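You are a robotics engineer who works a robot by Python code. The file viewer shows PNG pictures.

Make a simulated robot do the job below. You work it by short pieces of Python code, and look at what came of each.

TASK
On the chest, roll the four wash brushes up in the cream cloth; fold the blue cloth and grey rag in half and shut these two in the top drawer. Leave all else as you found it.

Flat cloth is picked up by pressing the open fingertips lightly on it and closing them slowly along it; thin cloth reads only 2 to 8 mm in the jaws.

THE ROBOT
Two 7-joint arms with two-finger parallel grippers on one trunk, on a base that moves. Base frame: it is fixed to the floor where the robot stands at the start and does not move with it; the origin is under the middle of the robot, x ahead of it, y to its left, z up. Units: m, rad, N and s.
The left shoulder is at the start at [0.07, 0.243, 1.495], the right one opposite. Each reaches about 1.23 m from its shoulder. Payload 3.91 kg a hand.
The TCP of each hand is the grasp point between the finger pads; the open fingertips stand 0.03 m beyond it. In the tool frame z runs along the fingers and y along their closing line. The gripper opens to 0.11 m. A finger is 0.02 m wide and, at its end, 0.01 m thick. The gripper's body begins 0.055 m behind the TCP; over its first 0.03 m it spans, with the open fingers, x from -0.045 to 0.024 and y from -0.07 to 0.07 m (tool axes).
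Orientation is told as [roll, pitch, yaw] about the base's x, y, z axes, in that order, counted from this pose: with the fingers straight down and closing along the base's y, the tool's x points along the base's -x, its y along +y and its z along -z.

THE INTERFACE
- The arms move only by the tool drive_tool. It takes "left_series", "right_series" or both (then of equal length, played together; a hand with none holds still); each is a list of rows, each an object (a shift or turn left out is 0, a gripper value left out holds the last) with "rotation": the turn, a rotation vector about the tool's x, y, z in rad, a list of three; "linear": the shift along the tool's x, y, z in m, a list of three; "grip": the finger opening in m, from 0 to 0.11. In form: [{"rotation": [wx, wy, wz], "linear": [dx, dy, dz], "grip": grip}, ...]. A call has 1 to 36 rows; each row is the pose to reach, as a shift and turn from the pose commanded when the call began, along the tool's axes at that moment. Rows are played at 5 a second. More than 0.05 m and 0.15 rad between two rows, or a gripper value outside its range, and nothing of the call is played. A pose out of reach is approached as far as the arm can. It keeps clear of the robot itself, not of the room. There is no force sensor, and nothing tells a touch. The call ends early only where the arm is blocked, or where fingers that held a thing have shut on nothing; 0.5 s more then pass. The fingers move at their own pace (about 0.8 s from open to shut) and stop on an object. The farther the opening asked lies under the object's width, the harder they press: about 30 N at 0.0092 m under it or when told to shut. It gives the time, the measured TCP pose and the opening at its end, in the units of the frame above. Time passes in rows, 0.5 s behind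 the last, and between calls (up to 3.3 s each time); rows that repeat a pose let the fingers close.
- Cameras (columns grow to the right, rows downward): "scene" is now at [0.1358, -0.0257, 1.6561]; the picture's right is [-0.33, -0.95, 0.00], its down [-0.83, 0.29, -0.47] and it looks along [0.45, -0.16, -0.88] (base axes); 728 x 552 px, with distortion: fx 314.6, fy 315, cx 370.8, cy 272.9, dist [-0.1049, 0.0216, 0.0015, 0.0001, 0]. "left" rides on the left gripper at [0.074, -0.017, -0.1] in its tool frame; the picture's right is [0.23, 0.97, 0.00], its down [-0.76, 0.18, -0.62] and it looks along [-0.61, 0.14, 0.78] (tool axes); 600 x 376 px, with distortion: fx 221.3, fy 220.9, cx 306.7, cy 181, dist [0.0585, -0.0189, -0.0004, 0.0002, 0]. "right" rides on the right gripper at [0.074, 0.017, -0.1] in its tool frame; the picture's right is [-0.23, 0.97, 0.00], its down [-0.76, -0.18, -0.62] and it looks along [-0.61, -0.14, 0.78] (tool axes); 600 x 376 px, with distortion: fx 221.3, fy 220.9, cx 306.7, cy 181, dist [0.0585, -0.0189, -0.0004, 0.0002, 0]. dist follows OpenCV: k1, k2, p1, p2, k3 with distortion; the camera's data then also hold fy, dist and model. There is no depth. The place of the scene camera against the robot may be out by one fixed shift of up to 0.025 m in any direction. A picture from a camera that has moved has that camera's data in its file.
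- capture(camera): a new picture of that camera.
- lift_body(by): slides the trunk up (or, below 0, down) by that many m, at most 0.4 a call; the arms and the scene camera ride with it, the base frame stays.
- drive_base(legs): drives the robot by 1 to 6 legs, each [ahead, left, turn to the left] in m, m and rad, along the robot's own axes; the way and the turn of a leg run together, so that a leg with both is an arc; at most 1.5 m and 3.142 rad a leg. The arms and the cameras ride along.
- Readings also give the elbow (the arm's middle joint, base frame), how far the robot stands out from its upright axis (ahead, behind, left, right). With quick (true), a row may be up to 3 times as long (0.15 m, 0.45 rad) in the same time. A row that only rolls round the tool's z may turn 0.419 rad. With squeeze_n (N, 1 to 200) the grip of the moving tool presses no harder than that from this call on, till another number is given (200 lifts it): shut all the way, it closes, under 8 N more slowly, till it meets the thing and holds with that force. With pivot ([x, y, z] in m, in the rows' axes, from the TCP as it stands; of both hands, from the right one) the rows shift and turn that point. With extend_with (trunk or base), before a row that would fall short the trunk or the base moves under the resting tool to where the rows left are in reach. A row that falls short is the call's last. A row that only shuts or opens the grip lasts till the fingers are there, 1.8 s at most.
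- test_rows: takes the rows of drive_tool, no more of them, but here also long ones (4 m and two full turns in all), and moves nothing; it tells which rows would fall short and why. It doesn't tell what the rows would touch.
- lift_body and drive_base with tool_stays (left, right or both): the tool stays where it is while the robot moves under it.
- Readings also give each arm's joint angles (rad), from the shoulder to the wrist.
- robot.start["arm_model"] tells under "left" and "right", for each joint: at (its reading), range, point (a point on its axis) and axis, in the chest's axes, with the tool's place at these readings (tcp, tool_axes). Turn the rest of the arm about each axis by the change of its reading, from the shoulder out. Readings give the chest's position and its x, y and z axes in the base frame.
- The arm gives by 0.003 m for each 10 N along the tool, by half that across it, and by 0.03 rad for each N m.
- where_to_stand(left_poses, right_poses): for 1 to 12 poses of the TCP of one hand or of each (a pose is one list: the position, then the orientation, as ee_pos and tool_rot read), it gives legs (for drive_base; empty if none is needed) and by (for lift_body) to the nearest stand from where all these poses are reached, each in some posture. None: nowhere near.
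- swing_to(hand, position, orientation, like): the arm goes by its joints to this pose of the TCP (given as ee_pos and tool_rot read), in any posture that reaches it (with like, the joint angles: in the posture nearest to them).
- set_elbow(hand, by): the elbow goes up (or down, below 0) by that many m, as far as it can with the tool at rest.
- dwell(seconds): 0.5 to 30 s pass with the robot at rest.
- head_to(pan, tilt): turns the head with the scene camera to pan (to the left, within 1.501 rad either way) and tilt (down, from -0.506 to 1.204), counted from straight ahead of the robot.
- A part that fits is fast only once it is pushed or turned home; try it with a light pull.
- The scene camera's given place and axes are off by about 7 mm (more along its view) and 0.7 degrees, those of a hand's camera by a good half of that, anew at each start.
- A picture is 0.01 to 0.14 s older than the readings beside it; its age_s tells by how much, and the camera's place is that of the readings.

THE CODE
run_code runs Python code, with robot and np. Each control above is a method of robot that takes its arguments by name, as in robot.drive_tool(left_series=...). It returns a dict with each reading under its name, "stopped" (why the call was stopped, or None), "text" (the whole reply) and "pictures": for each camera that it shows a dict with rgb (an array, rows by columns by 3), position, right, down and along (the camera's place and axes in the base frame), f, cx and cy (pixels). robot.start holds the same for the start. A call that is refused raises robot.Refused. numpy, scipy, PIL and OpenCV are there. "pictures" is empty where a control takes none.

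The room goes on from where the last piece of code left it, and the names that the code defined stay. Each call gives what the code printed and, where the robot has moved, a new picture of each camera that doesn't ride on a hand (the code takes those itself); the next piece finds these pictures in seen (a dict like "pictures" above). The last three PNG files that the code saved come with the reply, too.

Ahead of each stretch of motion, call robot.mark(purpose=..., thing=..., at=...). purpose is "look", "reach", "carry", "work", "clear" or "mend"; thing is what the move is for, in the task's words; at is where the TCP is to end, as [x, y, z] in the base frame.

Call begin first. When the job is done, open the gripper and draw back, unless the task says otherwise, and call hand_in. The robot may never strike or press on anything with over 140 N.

Request:
begin()

```text
The code runs in /workdir/runs/start0.
time_s: 0.0
left_ee_pos: [0.8275, 0.1672, 0.9477]
left_tool_rot: [0.0, 0.002, 0.0]
left_gripper_width: 0.11
left_joint angles: [0.737, 0.476, -0.918, 1.435, 0.831, -1.616, 0.693]
left_elbow: [0.419, 0.464, 1.144]
right_ee_pos: [0.3553, -0.2661, 0.8763]
right_tool_rot: [0.0, 0.0, 0.0]
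right_gripper_width: 0.11
right_joint angles: [-0.478, 0.175, -0.044, 2.265, 0.136, -1.768, 0.148]
right_elbow: [-0.142, -0.335, 1.005]
trunk travel left (down, up): [-0.94, 0.0]
robot x, y, heading: [0.0028, -0.0, 0.005]
stands out: [0.88, 0.27, 0.56, 0.4]
chest position: [0.0084, 0.0006, 1.4943]
chest axes: [[1.0, 0.0, -0.0056], [0.0, 1.0, -0.0004], [0.0056, 0.0004, 1.0]]
head pan, tilt: [-0.333, 1.073]
at 0 s; pictures: scene
```

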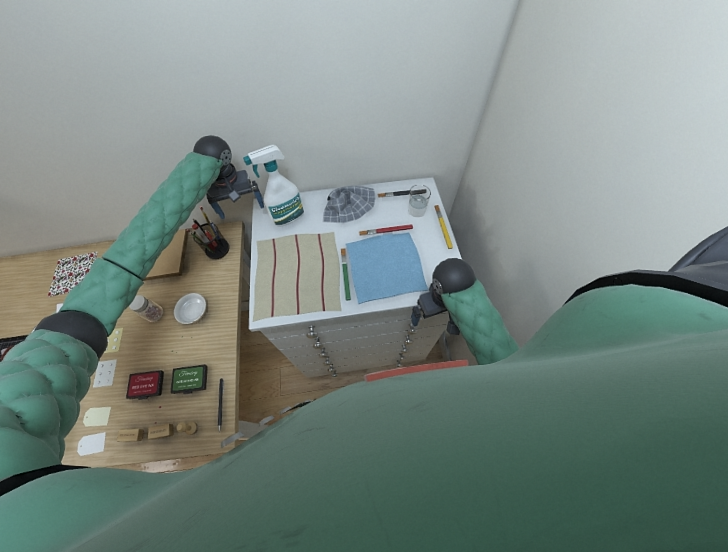

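```python
from PIL import Image
import cv2, json
print(robot.start.keys())
print(robot.start['arm_model'])
def save(p,name,scale=1,box=None):
    im=Image.fromarray(np.asarray(p['rgb']).astype(np.uint8))
    if box: im=im.crop(box)
    if scale!=1: im=im.resize((int(im.width*scale),int(im.height*scale)),Image.BICUBIC)
    im.save(name)
s=robot.capture(camera='scene')
P=s['pictures']['scene']
print({k:v for k,v in P.items() if k!='rgb'})
save(P,'a.png',5,(230,130,490,390))
l=robot.capture(camera='left')['pictures']['left']; r=robot.capture(camera='right')['pictures']['right']
save(l,'l.png',2); save(r,'r.png',2)
print({k:v for k,v in l.items() if k!='rgb'})
print({k:v for k,v in r.items() if k!='rgb'})
```

```text
dict_keys(['stopped', 'text', 'time_s', 'left_ee_pos', 'left_tool_rot', 'left_gripper_width', 'left_joint angles', 'left_elbow', 'right_ee_pos', 'right_tool_rot', 'right_gripper_width', 'right_joint angles', 'right_elbow', 'trunk travel left (down, up)', 'robot x, y, heading', 'stands out', 'chest position', 'chest axes', 'head pan, tilt', 'pictures', 'arm_model'])
{'left': {'at': [0.7367, 0.47647, -0.91769, 1.43449, 0.8313, -1.6153, 0.69202], 'range': [[-1.15192, 2.96706], [-0.40143, 2.56563], [-2.56563, 2.56563], [0.03491, 2.51327], [-2.86234, 2.86234], [-2.00713, 2.00713], [-3.00197, 3.00197]], 'point': [[0.0616, 0.1553, 0.0011], [0.0616, 0.2419, 0.0012], [0.159, 0.3163, -0.105], [0.4122, 0.4639, -0.3476], [0.5537, 0.3825, -0.3641], [0.8148, 0.1663, -0.3465], [0.8153, 0.1664, -0.4015]], 'axis': [[0.0, -1.0, -0.0004], [0.7368, -0.0003, 0.6761], [-0.6008, -0.4589, 0.6546], [-0.3968, -0.5396, -0.7425], [-0.7692, 0.6369, -0.0518], [-0.6375, -0.7704, -0.0069], [-0.0101, -0.0007, 0.9999]], 'slides': [False, False, False, False, False, False, False], 'tcp': [0.8167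, 0.1665, -0.5365], 'tool_axes': [[-0.9999, -0.0008, -0.0101], [-0.0008, 1.0, 0.0007], [0.0101, 0.0007, -0.9999]]}, 'right': {'at': [-0.47839, 0.17436, -0.04433, 2.26456, 0.13579, -1.76767, 0.14818], 'range': [[-1.15192, 2.96706], [-0.40143, 2.56563], [-2.56563, 2.56563], [0.03491, 2.51327], [-2.86234, 2.86234], [-2.00713, 2.00713], [-3.00197, 3.00197]], 'point': [[0.0616, -0.1565, 0.001], [0.0616, -0.2431, 0.001], [-0.0112, -0.2712, -0.1413], [-0.148, -0.3351, -0.4904], [0.0148, -0.3159, -0.4935], [0.3434, -0.2669, -0.4236], [0.3439, -0.2669, -0.4786]], 'axis': [[0.0, -1.0, -0.0004], [-0.8904, -0.0002, 0.4553], [-0.4484, -0.1731, -0.8769], [0.1184, -0.9839, 0.1337], [0.9679, 0.1444, 0.2059], [0.1473, -0.9891, 0.0013], [0.0106, 0.0003, -0.9999]], 'slides': [False, False, False, False, False, False, False], 'tcp': [0.3454, -0.2669, -0.6136], 'tool_axes': [[-0.9999, 0.0004, -0.0106], [0.0004, 1.0, 0.0003], [0.0106, 0.0003, -0.9999]]}}
{'position': array([ 0.1358, -0.0257,  1.6561]), 'right': array([-0.3265, -0.9452,  0.0022]), 'down': array([-0.8331,  0.2867, -0.473 ]), 'along': array([ 0.4465, -0.1563, -0.881 ]), 'f': 314.6, 'cx': 370.8, 'cy': 272.9, 'fy': 315.0, 'dist': array([-1.049e-01,  2.160e-02,  1.500e-03,  1.000e-04,  0.000e+00]), 'model': 'radial', 'age_s': 0.091}
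{'position': array([0.7544, 0.1513, 1.0486]), 'right': array([-2.283e-01,  9.736e-01, -2.000e-04]), 'down': array([0.7626, 0.1789, 0.6216]), 'along': array([ 0.6052,  0.1418, -0.7833]), 'f': 221.3, 'cx': 306.7, 'cy': 181.0, 'fy': 220.9, 'dist': array([ 0.0585, -0.0189, -0.0004,  0.0002,  0.    ]), 'model': 'radial', 'age_s': 0.089}
{'position': array([ 0.2815, -0.2485,  0.9765]), 'right': array([ 0.2271,  0.9739, -0.0013]), 'down': array([ 0.7626, -0.177 ,  0.6222]), 'along': array([ 0.6057, -0.1423, -0.7829]), 'f': 221.3, 'cx': 306.7, 'cy': 181.0, 'fy': 220.9, 'dist': array([ 0.0585, -0.0189, -0.0004,  0.0002,  0.    ]), 'model': 'radial', 'age_s': 0.089}
at 0 s; pictures: a.png, l.png, r.png
```

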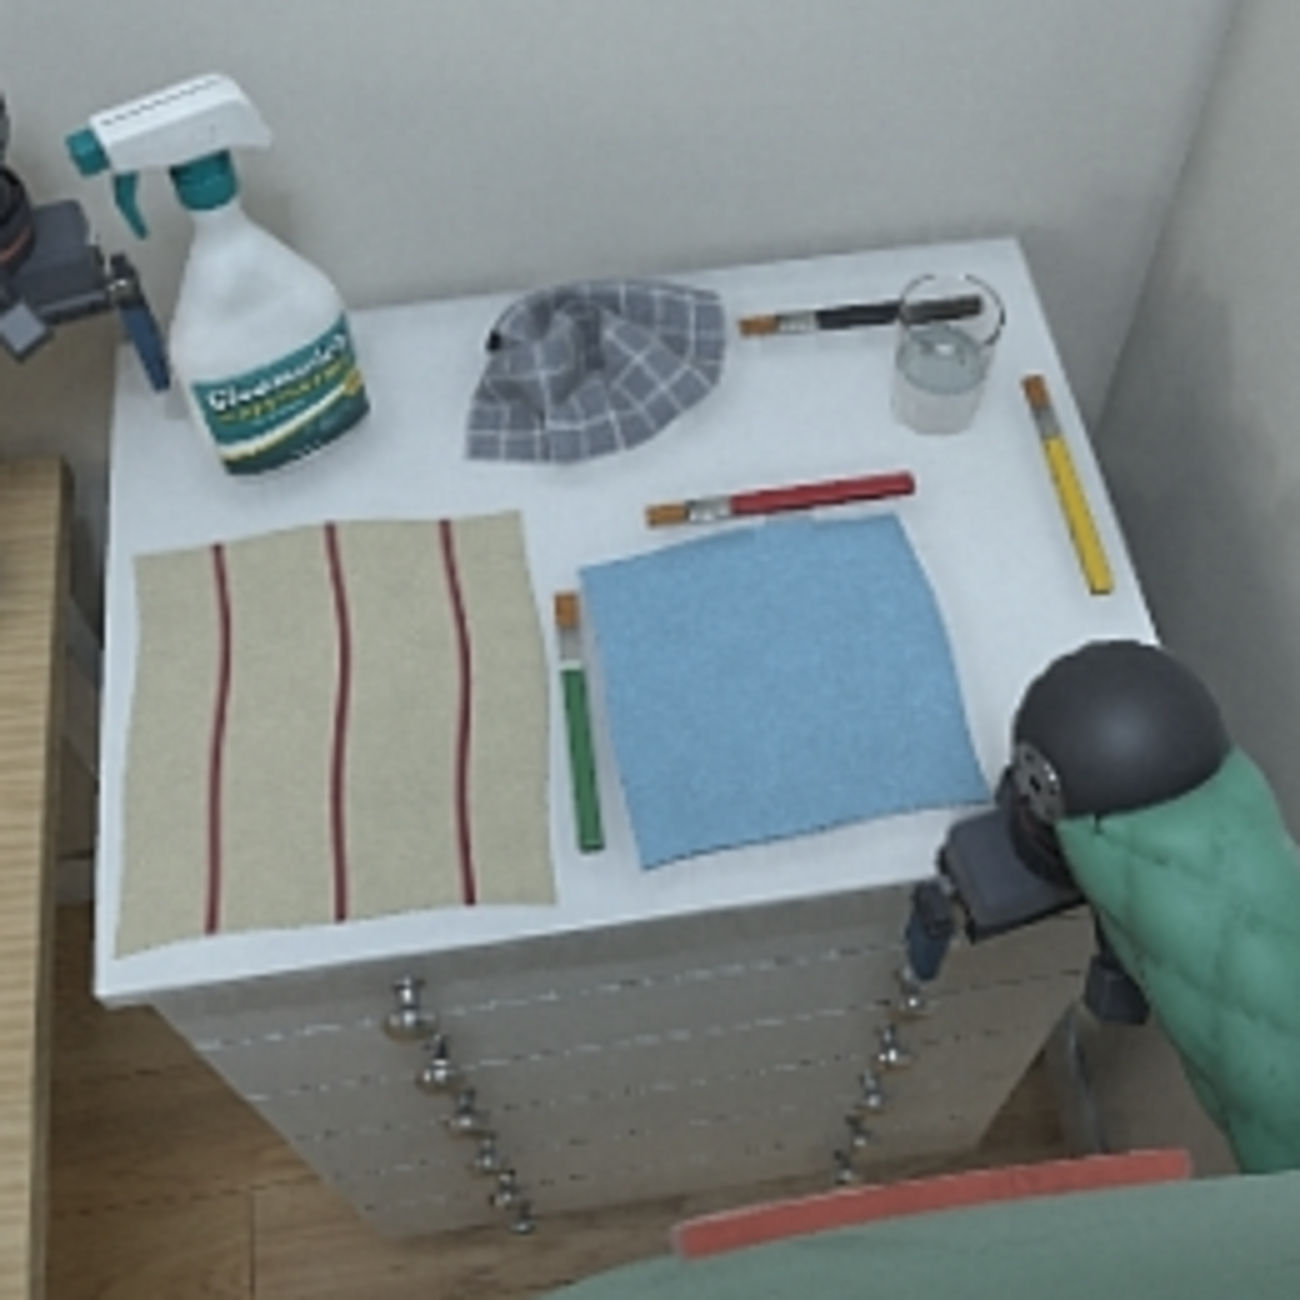

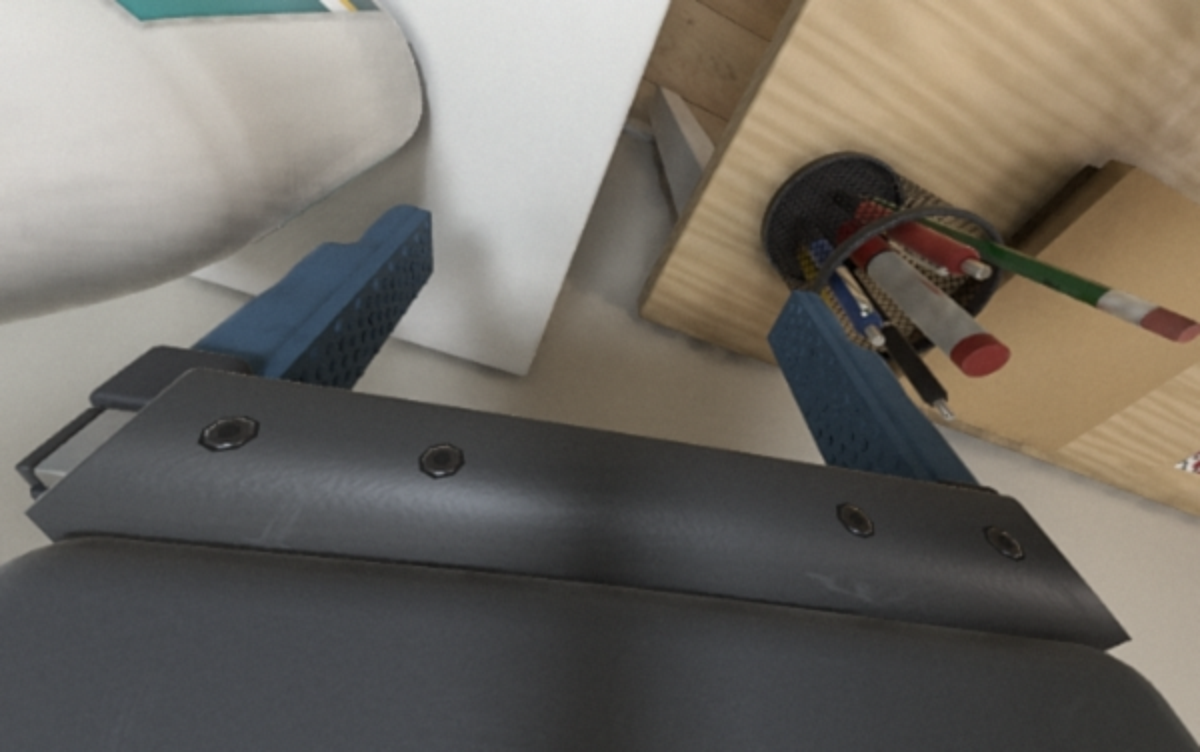

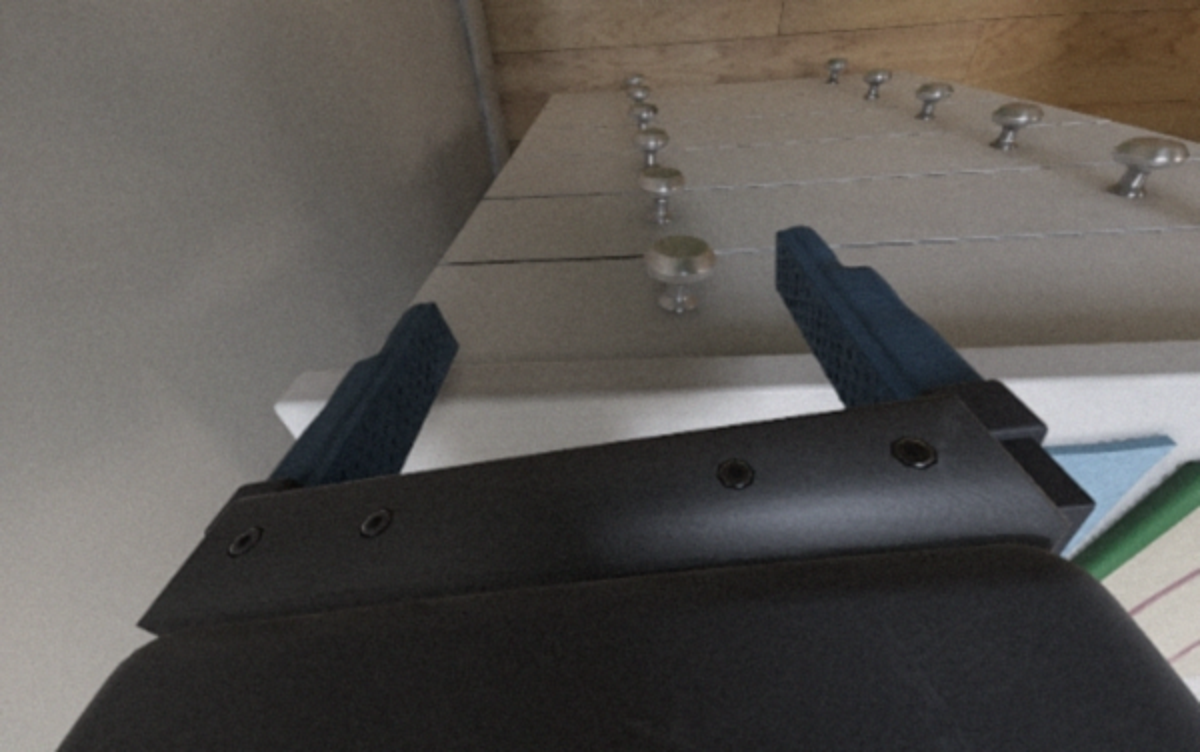

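```python
from scipy.spatial.transform import Rotation as Rot
def Kd(p):
    K=np.array([[p['f'],0,p['cx']],[0,p.get('fy',p['f']),p['cy']],[0,0,1.]])
    return K,np.array(p['dist'],float)
def Rc(p):
    R=np.array([p['right'],p['down'],p['along']],float).T
    u,_,vt=np.linalg.svd(R); return u@vt
def ray(p,uv):
    K,d=Kd(p)
    n=cv2.undistortPointsIter(np.array([[uv]],float),K,d,None,None,(cv2.TERM_CRITERIA_COUNT|cv2.TERM_CRITERIA_EPS,100,1e-9))[0,0]
    v=Rc(p)@np.array([n[0],n[1],1]); return np.array(p['position'],float),v/np.linalg.norm(v)
def onz(p,uv,z):
    o,v=ray(p,uv); return o+v*(z-o[2])/v[2]
def proj(p,X):
    K,d=Kd(p); X=np.atleast_2d(np.array(X,float))
    c=(X-p['position'])@Rc(p)
    return cv2.projectPoints(c,np.zeros(3),np.zeros(3),K,d)[0][:,0]
def tri(obs):
    A=np.zeros((3,3));b=np.zeros(3)
    for p,uv in obs:
        o,v=ray(p,uv);M=np.eye(3)-np.outer(v,v);A+=M;b+=M@o
    X=np.linalg.solve(A,b)
    return X,[np.round(proj(p,X)[0]-uv,1) for p,uv in obs]
np.set_printoptions(precision=4,suppress=True)
P0,l0,r0=P,l,r
def sc(x,y): return (230+(x+.5)/5-.5,130+(y+.5)/5-.5)
def h(x,y): return ((x+.5)/2-.5,(y+.5)/2-.5)
print('blue FL',tri([(P0,sc(643,868)),(r0,h(1174,443))]))
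print('knob R1',tri([(P0,sc(910,1002)),(r0,h(680,260))]))
print('knob L1',tri([(P0,sc(408,1020)),(r0,h(1150,153))]))
print('knob L2',tri([(P0,sc(438,1075)),(r0,h(1017,115))]))
print('knob R2',tri([(P0,sc(892,1055)),(r0,h(661,180))]))
print('knob R3',tri([(P0,sc(872,1098)),(r0,h(651,140))]))
print('chest BL',tri([(P0,sc(121,343)),(l0,h(526,375))]))
print('desk BR',tri([(P0,sc(66,458)),(l0,h(640,313))]))
for z in (0.83,0.85,0.87):
    print(z,[onz(P0,sc(*q),z)[:2] for q in [(97,995),(1018,238),(1160,645)]], onz(l0,h(526,375),z),onz(r0,h(277,404),z))
```

```text
blue FL (array([ 0.4469, -0.0969,  0.8747]), [array([-0.9,  3.5]), array([-9.2, 12.1])])
knob R1 (array([ 0.3685, -0.235 ,  0.7885]), [array([ 0.9, -2.6]), array([ 4.2, -8.2])])
knob L1 (array([0.4582, 0.0575, 0.6751]), [array([1.3, 8.2]), array([-6.4, 22.1])])
knob L2 (array([0.4545, 0.0546, 0.5605]), [array([1.7, 7. ]), array([-2.5, 16.6])])
knob R2 (array([ 0.372 , -0.2369,  0.6614]), [array([-0.1, -1.9]), array([ 0.5, -4.9])])
knob R3 (array([ 0.377 , -0.2375,  0.5297]), [array([-0.4, -1.4]), array([-0.3, -3.1])])
chest BL (array([1.0071, 0.1302, 0.7764]), [array([-0.3,  3.1]), array([-3.8,  5.8])])
desk BR (array([0.8918, 0.1856, 0.8169]), [array([-4.2,  1. ]), array([-11.3,  -2.4])])
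0.83 [array([0.4992, 0.2034]), array([ 0.853 , -0.5149]), array([ 0.5107, -0.4536])] [0.9462 0.1381 0.83  ] [ 0.384  -0.4265  0.83  ]
0.85 [array([0.4904, 0.1978]), array([ 0.8357, -0.503 ]), array([ 0.5016, -0.4432])] [0.9287 0.1393 0.85  ] [ 0.37   -0.4022  0.85  ]
0.87 [array([0.4816, 0.1923]), array([ 0.8183, -0.4912]), array([ 0.4925, -0.4329])] [0.9111 0.1405 0.87  ] [ 0.356  -0.3779  0.87  ]
at 0 s; pictures: none, as the robot has not moved
```

```python
print(proj(P0,[[0.8275,0.1672-0.06,0.9177],[0.3553,-0.2661+0.06,0.8463],[0.8275,0.1672+0.06,0.9177],[0.3553,-0.2661-0.06,0.8463]]))
print(sc(160,388),sc(925,980))
def marks(p,pts,name,scale,box=None):
    im=np.asarray(p['rgb']).astype(np.uint8)
    if box is None: box=(0,0,im.shape[1],im.shape[0])
    im=cv2.resize(im[box[1]:box[3],box[0]:box[2]],None,fx=scale,fy=scale,interpolation=cv2.INTER_CUBIC).copy()
    if len(pts):
        for i,uv in enumerate(proj(p,pts)):
            x,y=(uv[0]-box[0]+.5)*scale-.5,(uv[1]-box[1]+.5)*scale-.5
            if abs(x)<1e4 and abs(y)<1e4:
                cv2.drawMarker(im,(int(x),int(y)),(255,0,255),cv2.MARKER_CROSS,12,1); cv2.putText(im,str(i),(int(x)+4,int(y)-4),0,0.4,(255,0,255),1)
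    Image.fromarray(im).save(name)
marks(P0,[[0.8275,0.1672-0.06,0.9177],[0.8275,0.1672+0.06,0.9177]],'a.png',10,(185,125,305,235))
marks(P0,[[0.3553,-0.2661+0.06,0.8463],[0.3553,-0.2661-0.06,0.8463]],'b.png',10,(385,245,485,365))
save(P0,'c.png',10,(315,170,460,255))
```

```text
[[254.715  210.8128]
 [407.0191 328.3975]
 [215.8514 221.6649]
 [447.3576 314.4823]]
(261.6, 207.2) (414.6, 325.6)
at 0 s; pictures: a.png, b.png, c.png
```

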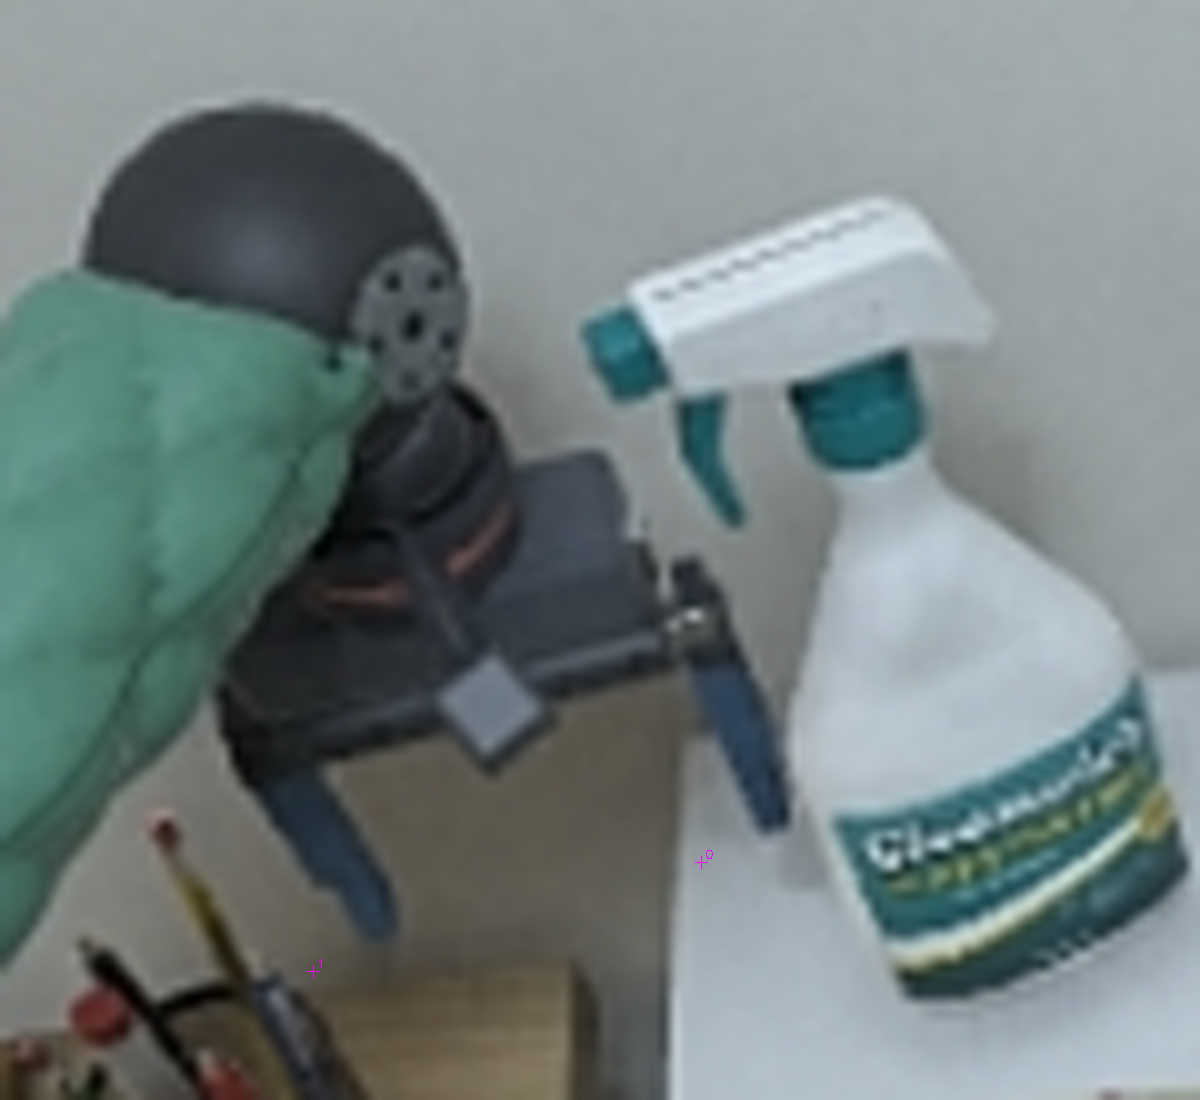

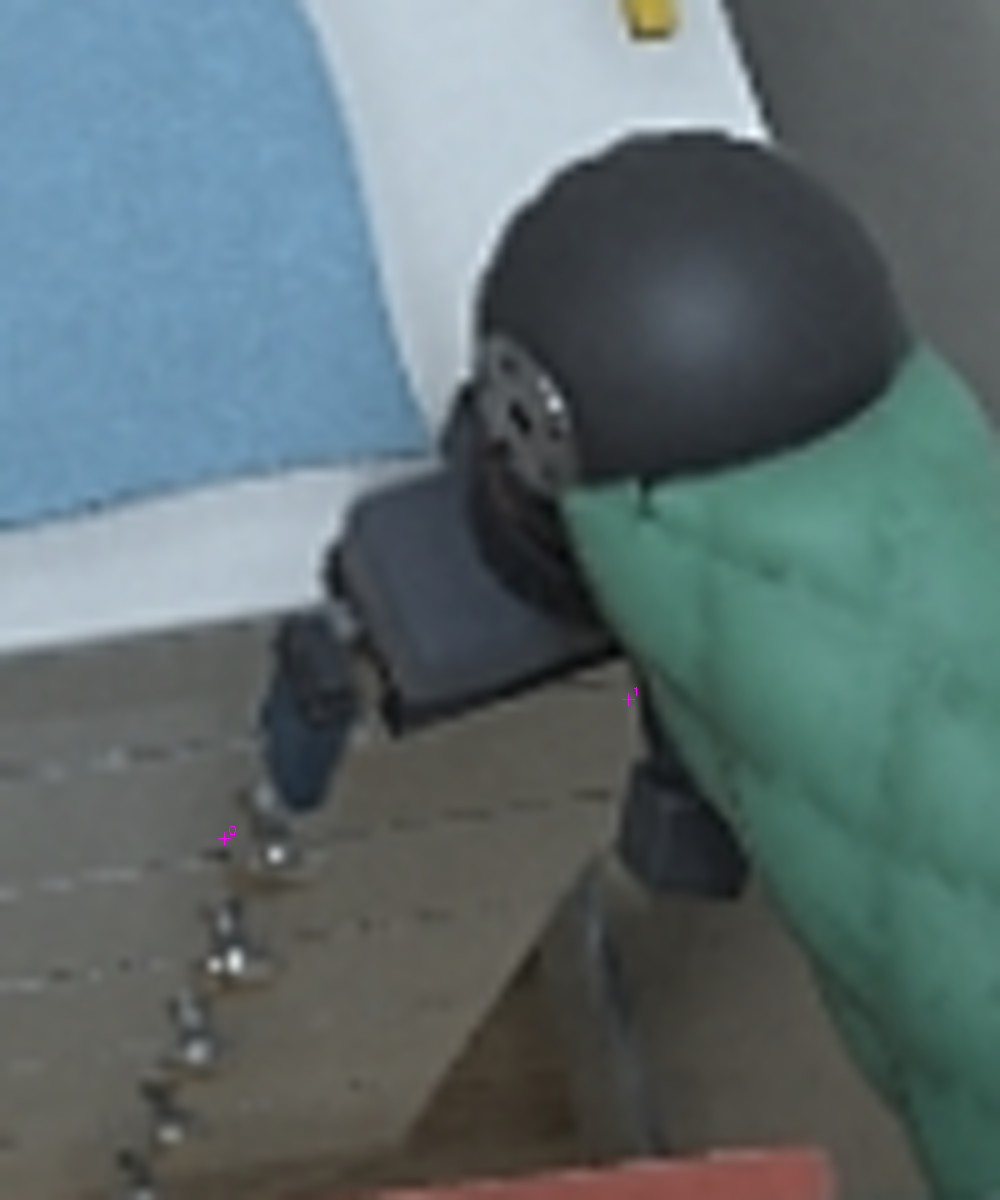

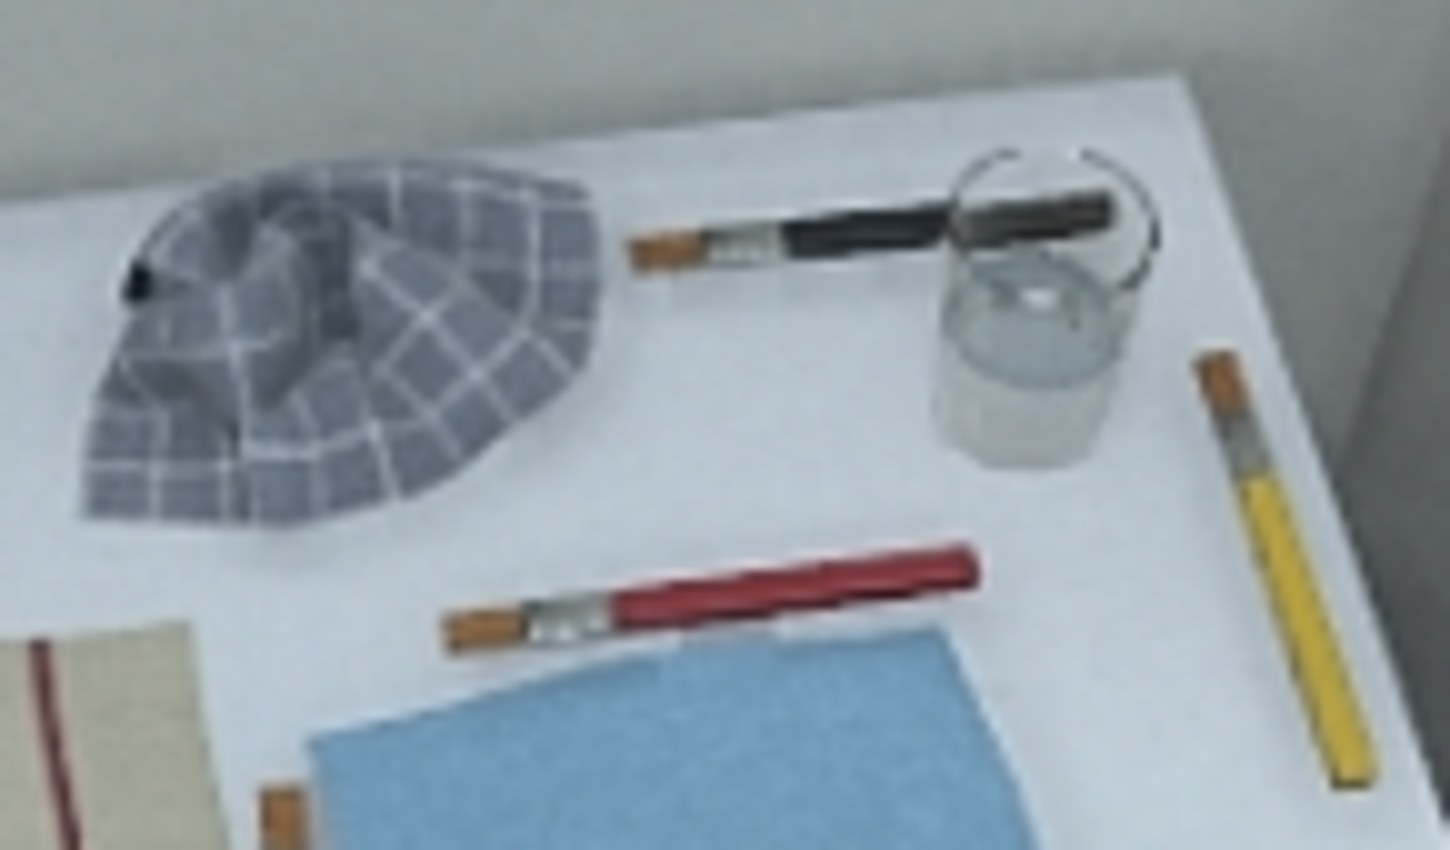

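```python
from scipy.optimize import least_squares
CAL={'scene':np.zeros(6),'left':np.zeros(6),'right':np.zeros(6)}
def cor(p,cam,c=None):
    c=CAL[cam] if c is None else c
    R=Rc(p); q=dict(p)
    q['position']=np.array(p['position'])+R@c[:3]
    R2=R@Rot.from_rotvec(c[3:]).as_matrix()
    q['right'],q['down'],q['along']=R2[:,0],R2[:,1],R2[:,2]
    return q
R0=np.diag([-1.,1,-1])
def Rtool(rpy): return Rot.from_euler('xyz',rpy).as_matrix()@R0
def rpy_of(R): return Rot.from_matrix(R@R0.T).as_euler('xyz')
st=robot.start
for nm,p in (('left',l0),('right',r0)):
    T=np.array(st[nm+'_ee_pos']);R=Rtool(st[nm+'_tool_rot'])
    pts=[T+R@np.array([x,y,0.03]) for y in(-0.055,0.055,-0.065,0.065) for x in (-0.01,0.01)]
    marks(p,pts,nm+'.png',4,(150,80,480,220))
```

```text
at 0 s; pictures: left.png, right.png
```

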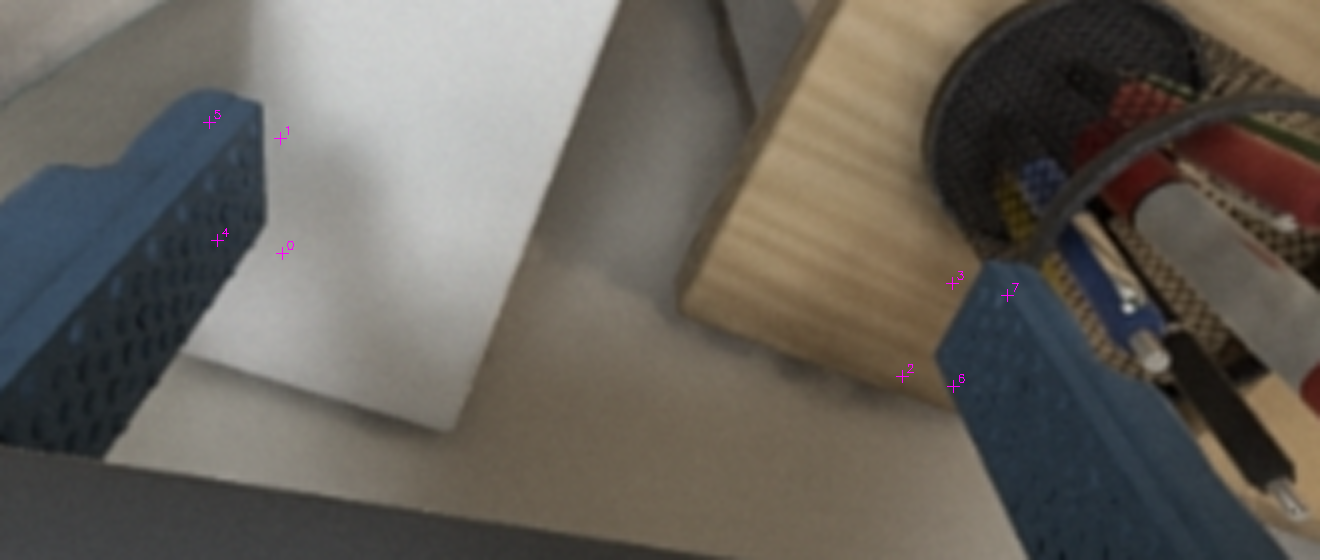

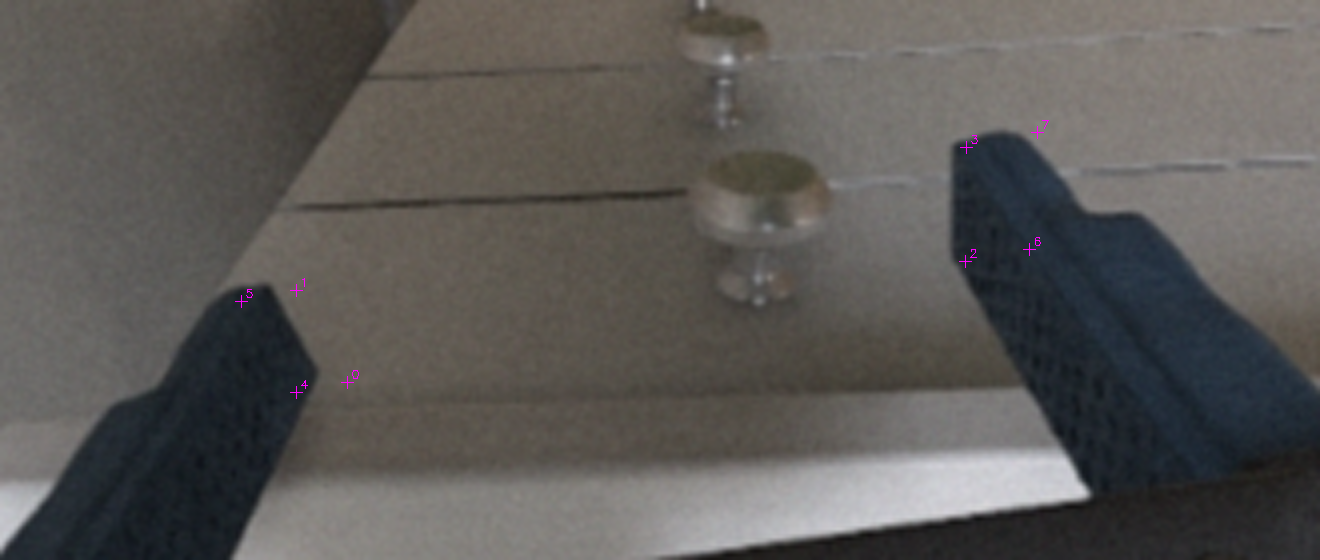

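```python
def cb(box,s): return lambda x,y:(box[0]+(x+.5)/s-.5,box[1]+(y+.5)/s-.5)
hb=cb((150,80),4)
KN=[] # known points: (cam,pic,X,uv,sigma)
for nm,p,uvs in (('left',l0,[(262,103),(267,220),(985,262),(937,355)]),('right',r0,[(270,285),(317,373),(953,146),(953,258)])):
    T=np.array(st[nm+'_ee_pos']);R=Rtool(st[nm+'_tool_rot'])
    for (x,y),uv in zip([(.01,-.055),(-.01,-.055),(.01,.055),(-.01,.055)],uvs):
        KN.append((nm,p,T+R@np.array([x,y,.03]),hb(*uv),1.5))
KN+= [('scene',P0,np.array([0.8275,0.1672-0.059,0.9177]),cb((185,125),10)(773,825),.7),
      ('scene',P0,np.array([0.8275,0.1672+0.059,0.9177]),cb((185,125),10)(378,932),.7),
      ('scene',P0,np.array([0.3553,-0.2661+0.059,0.8463]),cb((385,245),10)(300,790),1.)]
def model(g):
    cx,cy,th,W,D,Z,ky,kx,kz,dz=g
    a=np.array([np.cos(th),np.sin(th),0]);b=np.array([-np.sin(th),np.cos(th),0]);c=np.array([cx,cy,0]);z=np.array([0,0,1.])
    M={'FL':c+b*W/2+z*Z,'FR':c-b*W/2+z*Z,'BL':c+b*W/2+a*D+z*Z,'BR':c-b*W/2+a*D+z*Z}
    for i in range(6):
        M['L%d'%(i+1)]=c+b*ky+a*kx+z*(kz-i*dz);M['R%d'%(i+1)]=c-b*ky+a*kx+z*(kz-i*dz)
    return M
OB=[('scene',P0,'FL',sc(97,993),.7),('scene',P0,'BR',sc(1018,238),.7),('scene',P0,'BL',cb((185,125),10)(683,738),1),
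    ('left',l0,'BL',hb(452,430),1),('right',r0,'FR',h(277,404),1)]
for i,q in enumerate([(408,1020),(438,1075),(465,1118),(487,1160),(505,1195),(520,1224)]): OB.append(('scene',P0,'L%d'%(i+1),sc(*q),.8))
for i,q in enumerate([(268,860),(235,965),(196,1055),(170,1135)]): OB.append(('scene',P0,'R%d'%(i+1),cb((385,245),10)(*q),.8))
for i,q in enumerate([(680,260),(661,180),(651,140),(645,112),(638,93),(636,80)]): OB.append(('right',r0,'R%d'%(i+1),h(*q),1))
for i,q in enumerate([(1150,153),(1017,115),(934,93),(877,77),(835,65)]): OB.append(('right',r0,'L%d'%(i+2),h(*q),1))
FREE=[[('scene',P0,sc(643,868),.7),('right',r0,h(1174,443),1.5)]]
def res(x):
    cal={'scene':x[:6],'left':x[6:12],'right':x[12:18]};M=model(x[18:28]);e=[]
    e+=list(x[:3]/0.018)+list(x[3:6]/0.01)
    for k in (6,12): e+=list(x[k:k+3]/np.array([.003,.003,.006]))+list(x[k+3:k+6]/0.006)
    for c,p,X,uv,s in KN: e+=list((proj(cor(p,c,cal[c]),X)[0]-uv)/s)
    for c,p,n,uv,s in OB: e+=list((proj(cor(p,c,cal[c]),M[n])[0]-uv)/s)
    return np.array(e)
x0=np.r_[np.zeros(18),0.44,-0.1,-0.19,0.62,0.46,0.85,0.15,-0.01,0.78,0.12]
so=least_squares(res,x0,loss='soft_l1');x=so.x
print(x[:6],x[6:12],x[12:18],x[18:]);print(np.round(res(x)[18:].reshape(-1,2),1).tolist())
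print(np.sqrt(np.diag(np.linalg.inv(so.jac.T@so.jac))))
CAL.update(scene=x[:6],left=x[6:12],right=x[12:18]);G=x[18:];M=model(G);print(M)
print(tri([(cor(P0,'scene'),sc(643,868)),(cor(r0,'right'),h(1174,443))]))
```

```text
[-0.004   0.0009 -0.0123 -0.0071 -0.0076 -0.0183] [-0.0012  0.0021  0.0097 -0.0041 -0.0031 -0.0002] [ 0.0029  0.0003  0.0033  0.002   0.0049 -0.0089] [ 0.4304 -0.0924 -0.1732  0.6302  0.4604  0.8445  0.1498 -0.0272  0.7892
  0.122 ]
[[0.4, -0.8], [0.3, 0.9], [0.3, -0.7], [-1.1, 0.5], [-0.5, -0.2], [0.5, 1.0], [-0.1, -0.3], [-0.3, 0.6], [-1.6, 0.2], [0.8, -0.9], [-4.9, 2.1], [-1.9, -0.9], [-0.3, 4.3], [1.1, 1.0], [-0.5, 0.6], [-0.1, -0.2], [-0.1, 2.4], [0.3, 2.4], [-0.1, 2.6], [-0.4, 1.1], [-0.5, -0.1], [-0.6, -0.9], [2.9, -10.8], [1.1, -8.6], [1.3, -7.6], [0.6, -7.4], [1.9, 1.3], [0.5, 0.1], [-0.1, -1.3], [-0.5, -0.3], [0.7, 0.3], [0.1, 0.4], [-0.4, -1.0], [-1.6, -0.8], [-0.7, -0.6], [1.0, 0.2], [2.9, 1.0]]
[0.008  0.0068 0.0043 0.0059 0.0068 0.0065 0.0012 0.0013 0.0013 0.0076
 0.0067 0.0053 0.001  0.0008 0.0014 0.0032 0.0049 0.0049 0.0029 0.0026
 0.0045 0.0047 0.0034 0.0039 0.0019 0.0043 0.0036 0.0026]
{'FL': array([0.4847, 0.218 , 0.8445]), 'FR': array([ 0.3761, -0.4028,  0.8445]), 'BL': array([0.9383, 0.1386, 0.8445]), 'BR': array([ 0.8297, -0.4822,  0.8445]), 'L1': array([0.4295, 0.0598, 0.7892]), 'R1': array([ 0.3779, -0.2353,  0.7892]), 'L2': array([0.4295, 0.0598, 0.6672]), 'R2': array([ 0.3779, -0.2353,  0.6672]), 'L3': array([0.4295, 0.0598, 0.5452]), 'R3': array([ 0.3779, -0.2353,  0.5452]), 'L4': array([0.4295, 0.0598, 0.4232]), 'R4': array([ 0.3779, -0.2353,  0.4232]), 'L5': array([0.4295, 0.0598, 0.3013]), 'R5': array([ 0.3779, -0.2353,  0.3013]), 'L6': array([0.4295, 0.0598, 0.1793]), 'R6': array([ 0.3779, -0.2353,  0.1793])}
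(array([ 0.4474, -0.0881,  0.8683]), [array([-0.5,  1.9]), array([-5.1,  6.5])])
at 0 s; pictures: none, as the robot has not moved
```

```python
OB=[(c,p,('R%d'%(int(n[1])+1) if (c=='scene' and n[0]=='R') else n),uv,s) for c,p,n,uv,s in OB]
so=least_squares(res,x0,loss='soft_l1');x=so.x
print(x[:6],x[6:12],x[12:18],x[18:]);print(np.round(res(x)[18:].reshape(-1,2),1).tolist())
print(np.sqrt(np.diag(np.linalg.inv(so.jac.T@so.jac))))
CAL.update(scene=x[:6],left=x[6:12],right=x[12:18]);G=x[18:];M=model(G);print(M)
print(tri([(cor(P0,'scene'),sc(643,868)),(cor(r0,'right'),h(1174,443))]))
def cframe(G):
    th=G[2];return np.array([G[0],G[1],0]),np.array([np.cos(th),np.sin(th),0]),np.array([-np.sin(th),np.cos(th),0])
C0,EA,EB=cframe(G);ZT=G[5];EZ=np.array([0,0,1.])
def W(a,b,hh=0): return C0+a*EA+b*EB+(ZT+hh)*EZ
def Cc(X): X=np.array(X);return np.array([(X-C0)@EA,(X-C0)@EB,X[2]-ZT])
def ortho(p,name,hh=0.003,ar=(-0.05,0.5),br=(-0.35,0.35),ppm=2000,grid=0.05,ret=False):
    aa=np.arange(ar[1],ar[0],-1/ppm);bb=np.arange(br[1],br[0],-1/ppm)
    B,A=np.meshgrid(bb,aa)
    X=C0+A[...,None]*EA+B[...,None]*EB+(ZT+hh)*EZ
    c=(X.reshape(-1,3)-p['position'])@Rc(p);K,d=Kd(p)
    xn=c[:,0]/c[:,2];yn=c[:,1]/c[:,2];r2=xn*xn+yn*yn;k=1+d[0]*r2+d[1]*r2*r2
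    u=K[0,0]*(xn*k+2*d[2]*xn*yn+d[3]*(r2+2*xn*xn))+K[0,2];v=K[1,1]*(yn*k+d[2]*(r2+2*yn*yn)+2*d[3]*xn*yn)+K[1,2]
    bad=(c[:,2]<0.01)|(r2>3.2);u[bad]=-10
    im=cv2.remap(np.asarray(p['rgb']).astype(np.uint8),u.reshape(A.shape).astype(np.float32),v.reshape(A.shape).astype(np.float32),cv2.INTER_CUBIC)
    if ret: return im
    ov=im.copy()
    for a in np.arange(np.ceil(ar[0]/grid-1e-6)*grid,ar[1],grid):
        y=int(round((ar[1]-a)*ppm));cv2.line(ov,(0,y),(im.shape[1],y),(255,0,255),1)
    for b in np.arange(np.ceil(br[0]/grid-1e-6)*grid,br[1],grid):
        xx=int(round((br[1]-b)*ppm));cv2.line(ov,(xx,0),(xx,im.shape[0]),(255,0,255),1)
    im=cv2.addWeighted(im,.7,ov,.3,0)
    for a in np.arange(np.ceil(ar[0]/grid-1e-6)*grid,ar[1],grid):
        cv2.putText(im,'%.2f'%a,(2,int(round((ar[1]-a)*ppm))-2),0,0.5,(255,255,0),1)
    for b in np.arange(np.ceil(br[0]/grid-1e-6)*grid,br[1],grid):
        cv2.putText(im,'%.2f'%b,(int(round((br[1]-b)*ppm))+2,14),0,0.5,(255,255,0),1)
    Image.fromarray(im).save(name)
ortho(cor(P0,'scene'),'o.png')
```

```text
[-0.0212  0.0094 -0.0079 -0.0061  0.002   0.0029] [-0.0013  0.0022  0.0098 -0.0034 -0.0023 -0.0002] [ 0.0034  0.0003  0.0033  0.      0.0006 -0.0043] [ 0.426  -0.0855 -0.1815  0.6246  0.4549  0.8535  0.1563 -0.0158  0.7825
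  0.1266]
[[0.3, -0.8], [0.2, 0.9], [0.2, -0.7], [-1.1, 0.6], [-0.3, -0.2], [0.8, 0.9], [-0.0, -0.9], [-0.1, -0.0], [-1.0, -0.7], [1.1, -0.7], [-0.2, -1.4], [-0.5, -0.1], [-0.3, 0.9], [0.0, 0.9], [-0.3, 0.4], [-0.0, -0.0], [-0.4, 0.0], [0.3, 0.7], [0.1, 1.5], [0.0, 0.4], [0.0, -0.5], [0.1, -1.2], [0.8, 0.5], [-0.2, 0.5], [0.4, -0.0], [0.1, -1.1], [0.9, 1.9], [-0.1, 0.4], [-0.5, -1.2], [-0.8, -0.4], [0.5, 0.1], [-0.1, 0.2], [-0.2, -0.3], [-1.3, -0.3], [-0.3, -0.4], [1.3, 0.2], [3.3, 0.9]]
[0.0052 0.0052 0.0034 0.0049 0.0047 0.0038 0.0011 0.0012 0.0013 0.007
 0.0062 0.0053 0.0008 0.0007 0.0014 0.0029 0.0038 0.0036 0.0024 0.0018
 0.0033 0.0037 0.0027 0.0031 0.0014 0.0031 0.0032 0.0022]
{'FL': array([0.4824, 0.2217, 0.8535]), 'FR': array([ 0.3696, -0.3927,  0.8535]), 'BL': array([0.9299, 0.1396, 0.8535]), 'BR': array([ 0.8171, -0.4748,  0.8535]), 'L1': array([0.4387, 0.0711, 0.7825]), 'R1': array([ 0.3822, -0.2363,  0.7825]), 'L2': array([0.4387, 0.0711, 0.6558]), 'R2': array([ 0.3822, -0.2363,  0.6558]), 'L3': array([0.4387, 0.0711, 0.5292]), 'R3': array([ 0.3822, -0.2363,  0.5292]), 'L4': array([0.4387, 0.0711, 0.4025]), 'R4': array([ 0.3822, -0.2363,  0.4025]), 'L5': array([0.4387, 0.0711, 0.2759]), 'R5': array([ 0.3822, -0.2363,  0.2759]), 'L6': array([0.4387, 0.0711, 0.1492]), 'R6': array([ 0.3822, -0.2363,  0.1492])}
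(array([ 0.4515, -0.0794,  0.8621]), [array([-0. ,  0.1]), array([-0.2,  0.2])])
at 0 s; pictures: o.png
```

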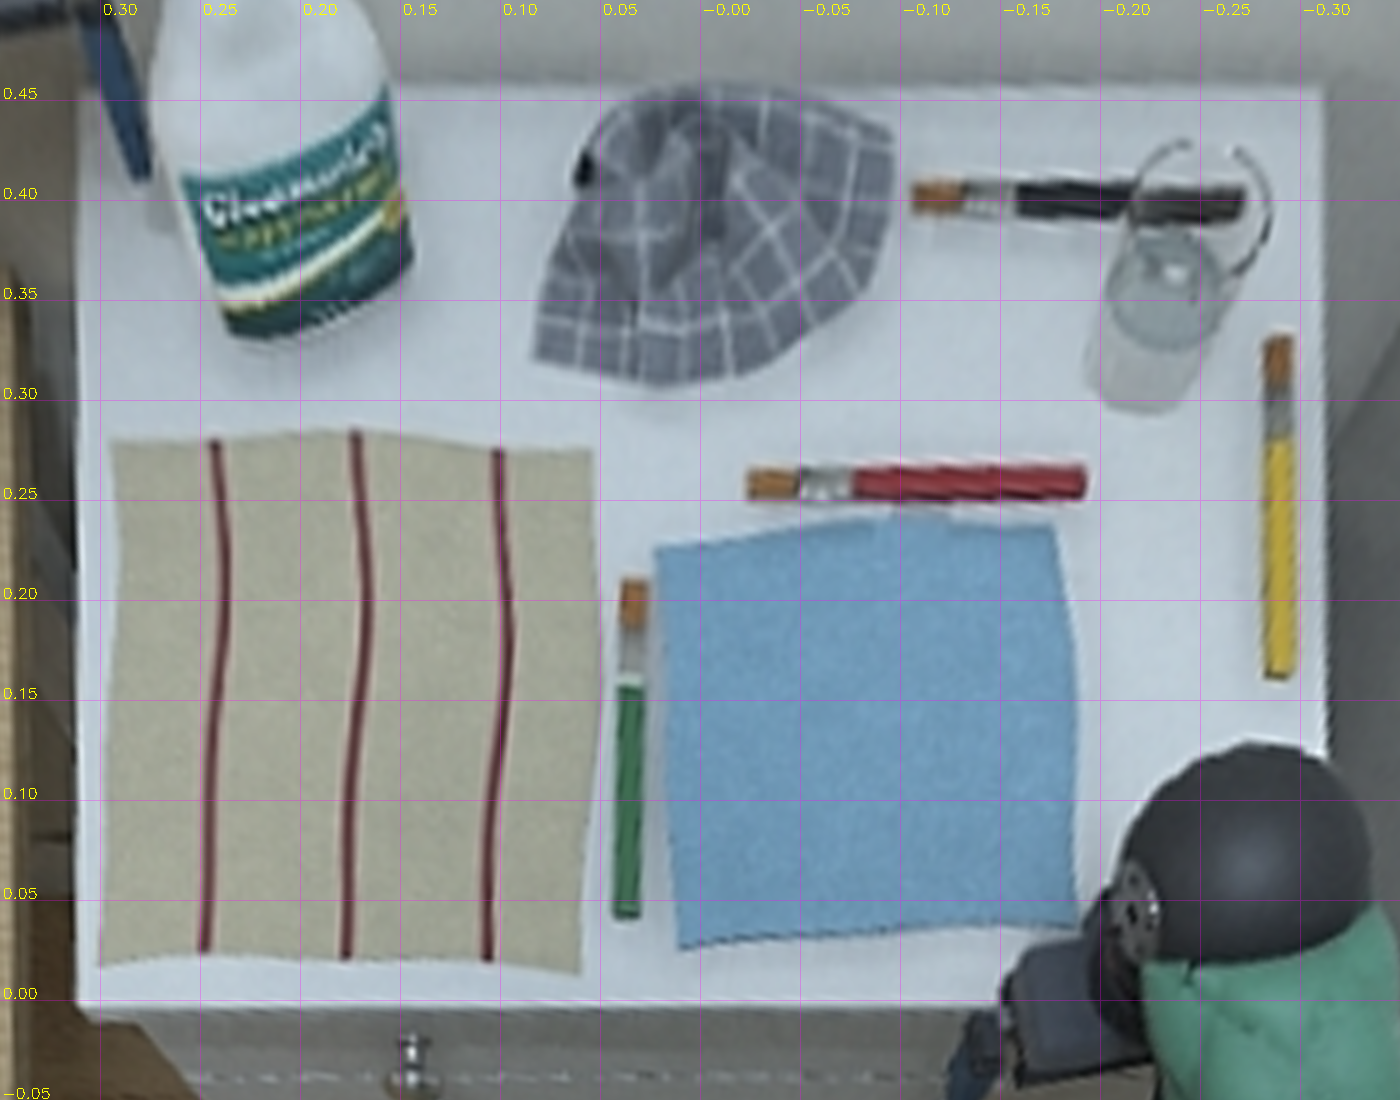

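```python
S=cor(P0,'scene');Lc=cor(l0,'left');Rr=cor(r0,'right')
print('right wall floor',Cc(onz(Rr,h(478,0),0)),Cc(onz(Rr,h(508,150),0)),Cc(onz(Rr,h(460,0),0.08)))
print('back wall floor',Cc(onz(Lc,h(630,118),0)),Cc(onz(Lc,h(630,135),0.08)))
# room corner line in scene
for uv in [(521,0),(490,90),(450,212)]:
    o,v=ray(S,uv);print('corner',[Cc(o+v*((aa-Cc(o)[0])/(v@EA))) for aa in (0.47,0.5)])
cc=cb((315,170),10)
print('glass base front',Cc(onz(S,cc(1020,468),ZT)),Cc(onz(S,cc(935,410),ZT)),Cc(onz(S,cc(1098,410),ZT)))
for hh in(0.06,0.08,0.1,0.12):print(hh,Cc(onz(S,cc(1055,228),ZT+hh)),Cc(onz(S,cc(952,228),ZT+hh)))
c2=cb((185,125),10)
for hh in(0.2,0.24,0.28):print('bottle head',hh,Cc(onz(S,c2(600,340),ZT+hh)),Cc(onz(S,c2(885,200),ZT+hh)),Cc(onz(S,c2(860,390),ZT+hh-0.04)))
print('left tcp',Cc(st['left_ee_pos']),'right',Cc(st['right_ee_pos']),'cam',Cc(S['position']))
print('desk',tri([(S,sc(66,458)),(Lc,h(640,313))]))

CMD={n:(np.array(st[n+'_ee_pos'],float),Rtool(st[n+'_tool_rot'])) for n in('left','right')}
GRIP={'left':0.11,'right':0.11}
LAST=dict(st)
def RC(yaw=0,roll=0,pitch=0):
    # degrees; yaw about up first, then pitch about b (neg: fingers point away), then roll about a (pos: fingers point left)
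    return Rot.from_euler('z',G[2]).as_matrix()@Rot.from_euler('zyx',[yaw,pitch,roll],degrees=True).as_matrix()@R0
def tip(a,b,hh,R): return W(a,b,hh)-R[:,2]*0.03   # TCP for fingertip centre at a,b,h
from scipy.spatial.transform import Slerp
from scipy.ndimage import gaussian_filter1d
def plan(hand,wps,v=0.04,w=0.12,sm=0.6,start=None):
    """wps: list of (pos,R,grip[,rows]); returns list of (pos,R,grip)"""
    p,R=CMD[hand] if start is None else start[:2];g=GRIP[hand] if start is None else start[2]
    ts=[0];ps=[p];Rs=[R];gs=[g]
    for wp in wps:
        q,Q,gg=wp[:3]; q=ps[-1] if q is None else np.array(q,float);Q=Rs[-1] if Q is None else Q;gg=gs[-1] if gg is None else gg
        n=max(np.linalg.norm(q-ps[-1])/v,np.linalg.norm(Rot.from_matrix(Rs[-1].T@Q).as_rotvec())/w,wp[3] if len(wp)>3 else 0,0.3)
        ts.append(ts[-1]+n);ps.append(q);Rs.append(Q);gs.append(gg)
    ts=np.array(ts);N=int(np.ceil(ts[-1]-1e-6));ts=ts*N/ts[-1];ts[-1]=N
    pad=1 if sm>0 else 0
    t=np.clip(np.arange(-30,(N+3)*10+1)/10.,0,N)
    Pp=np.stack([np.interp(t,ts,np.array(ps)[:,k]) for k in range(3)],1)
    Q=Slerp(ts,Rot.from_matrix(np.array(Rs)))(t).as_quat()
    for i in range(1,len(Q)):
        if Q[i]@Q[i-1]<0:Q[i]=-Q[i]
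    Gg=np.interp(t,ts,gs)
    if sm>0: Pp=gaussian_filter1d(Pp,sm*10,axis=0,mode='nearest');Q=gaussian_filter1d(Q,sm*10,axis=0,mode='nearest')
    out=[(Pp[30+10*i],Rot.from_quat(Q[30+10*i]).as_matrix(),Gg[30+10*i]) for i in range(1,N+1)]
    if pad: out.append((ps[-1],Rs[-1],gs[-1]))
    return out
def rows(hand,tr):
    p,R=CMD[hand]
    return [{'linear':(R.T@(q-p)).tolist(),'rotation':Rot.from_matrix(R.T@Q).as_rotvec().tolist(),'grip':float(np.clip(g,0,0.11))} for q,Q,g in tr]
def report(r,hands=('left','right')):
    if r['stopped']:print('STOPPED',r['stopped'])
    for n in hands:
        p=np.array(r[n+'_ee_pos']);R=Rtool(r[n+'_tool_rot'])
        print(n,'t',r['time_s'],'tip',Cc(p+0.03*R[:,2]),'err mm',np.round((p-CMD[n][0])*1000,1),'rot',np.round(Rot.from_matrix(R@CMD[n][1].T).as_rotvec(),3),'w',r[n+'_gripper_width'],'q',r[n+'_joint angles'],'elb',Cc(r[n+'_elbow']).round(2))
def sync(n,r=None):
    r=LAST if r is None else r
    CMD[n]=(np.array(r[n+'_ee_pos'],float),Rtool(r[n+'_tool_rot']))
def run(left=None,right=None,test=False,**kw):
    global LAST
    T={n:list(t) for n,t in(('left',left),('right',right)) if t}
    N=max(len(t) for t in T.values())
    for t in T.values(): t+= [t[-1]]*(N-len(t))
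    if test:
        idx=sorted(set(np.linspace(0,N-1,min(N,36)).round().astype(int)))
        print(N,'rows:',robot.test_rows(**{n+'_series':rows(n,[t[i] for i in idx]) for n,t in T.items()})['text']);return
    for i in range(0,N,36):
        r=robot.drive_tool(**{n+'_series':rows(n,t[i:i+36]) for n,t in T.items()},**kw);LAST=r
        for n,t in T.items():
            e=t[min(i+35,N-1)];CMD[n]=(e[0],e[1]);GRIP[n]=e[2]
        if r['stopped']:
            print(r['text']);report(r,T.keys())
            for n in T: sync(n,r)
            raise RuntimeError('stopped')
    report(r,T.keys());return r
PIC=[]
def cap(cam):
    p=robot.capture(camera=cam)['pictures'][cam];PIC.append((cam,p));print(cam,'pic',len(PIC)-1);return cor(p,cam)
def mark(purpose,thing,at): robot.mark(purpose=purpose,thing=thing,at=[float(v) for v in at])
def show(p,name,scale=2,flip=True):
    im=np.asarray(p['rgb']).astype(np.uint8)
    im=cv2.resize(im,None,fx=scale,fy=scale,interpolation=cv2.INTER_CUBIC)
    Image.fromarray(im[::-1,::-1] if flip else im).save(name)
```

```text
right wall floor [-0.12   -0.4135 -0.8535] [ 0.1074 -0.4097 -0.8535] [-0.1201 -0.4221 -0.7735]
back wall floor [ 0.4451  0.3964 -0.8535] [ 0.4592  0.4007 -0.7735]
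corner [array([ 0.47  , -0.4322,  0.5306]), array([ 0.5   , -0.4501,  0.52  ])]
corner [array([ 0.47  , -0.4278,  0.3115]), array([ 0.5   , -0.4454,  0.2924])]
corner [array([ 0.47  , -0.4308, -0.2287]), array([ 0.5   , -0.4486, -0.2688])]
glass base front [ 0.2967 -0.2159  0.    ] [ 0.324  -0.1938  0.    ] [ 0.3163 -0.2467 -0.    ]
0.06 [ 0.343  -0.2302  0.06  ] [ 0.3476 -0.198   0.06  ]
0.08 [ 0.3256 -0.2232  0.08  ] [ 0.3301 -0.1919  0.08  ]
0.1 [ 0.3082 -0.2163  0.1   ] [ 0.3126 -0.1859  0.1   ]
0.12 [ 0.2909 -0.2093  0.12  ] [ 0.2951 -0.1798  0.12  ]
bottle head 0.2 [0.4232 0.272  0.2   ] [0.4669 0.192  0.2   ] [0.4345 0.2092 0.16  ]
bottle head 0.24 [0.375  0.2559 0.24  ] [0.4158 0.1812 0.24  ] [0.3887 0.198  0.2   ]
bottle head 0.28 [0.3269 0.2399 0.28  ] [0.3648 0.1704 0.28  ] [0.3428 0.1869 0.24  ]
left tcp [0.3493 0.321  0.0942] right [-0.037  -0.1904  0.0228] cam [-0.305   0.0291  0.8051]
desk (array([0.9312, 0.2086, 0.7603]), [array([-0.5,  0.1]), array([-1.3, -0.3])])
at 0 s; pictures: none, as the robot has not moved
```

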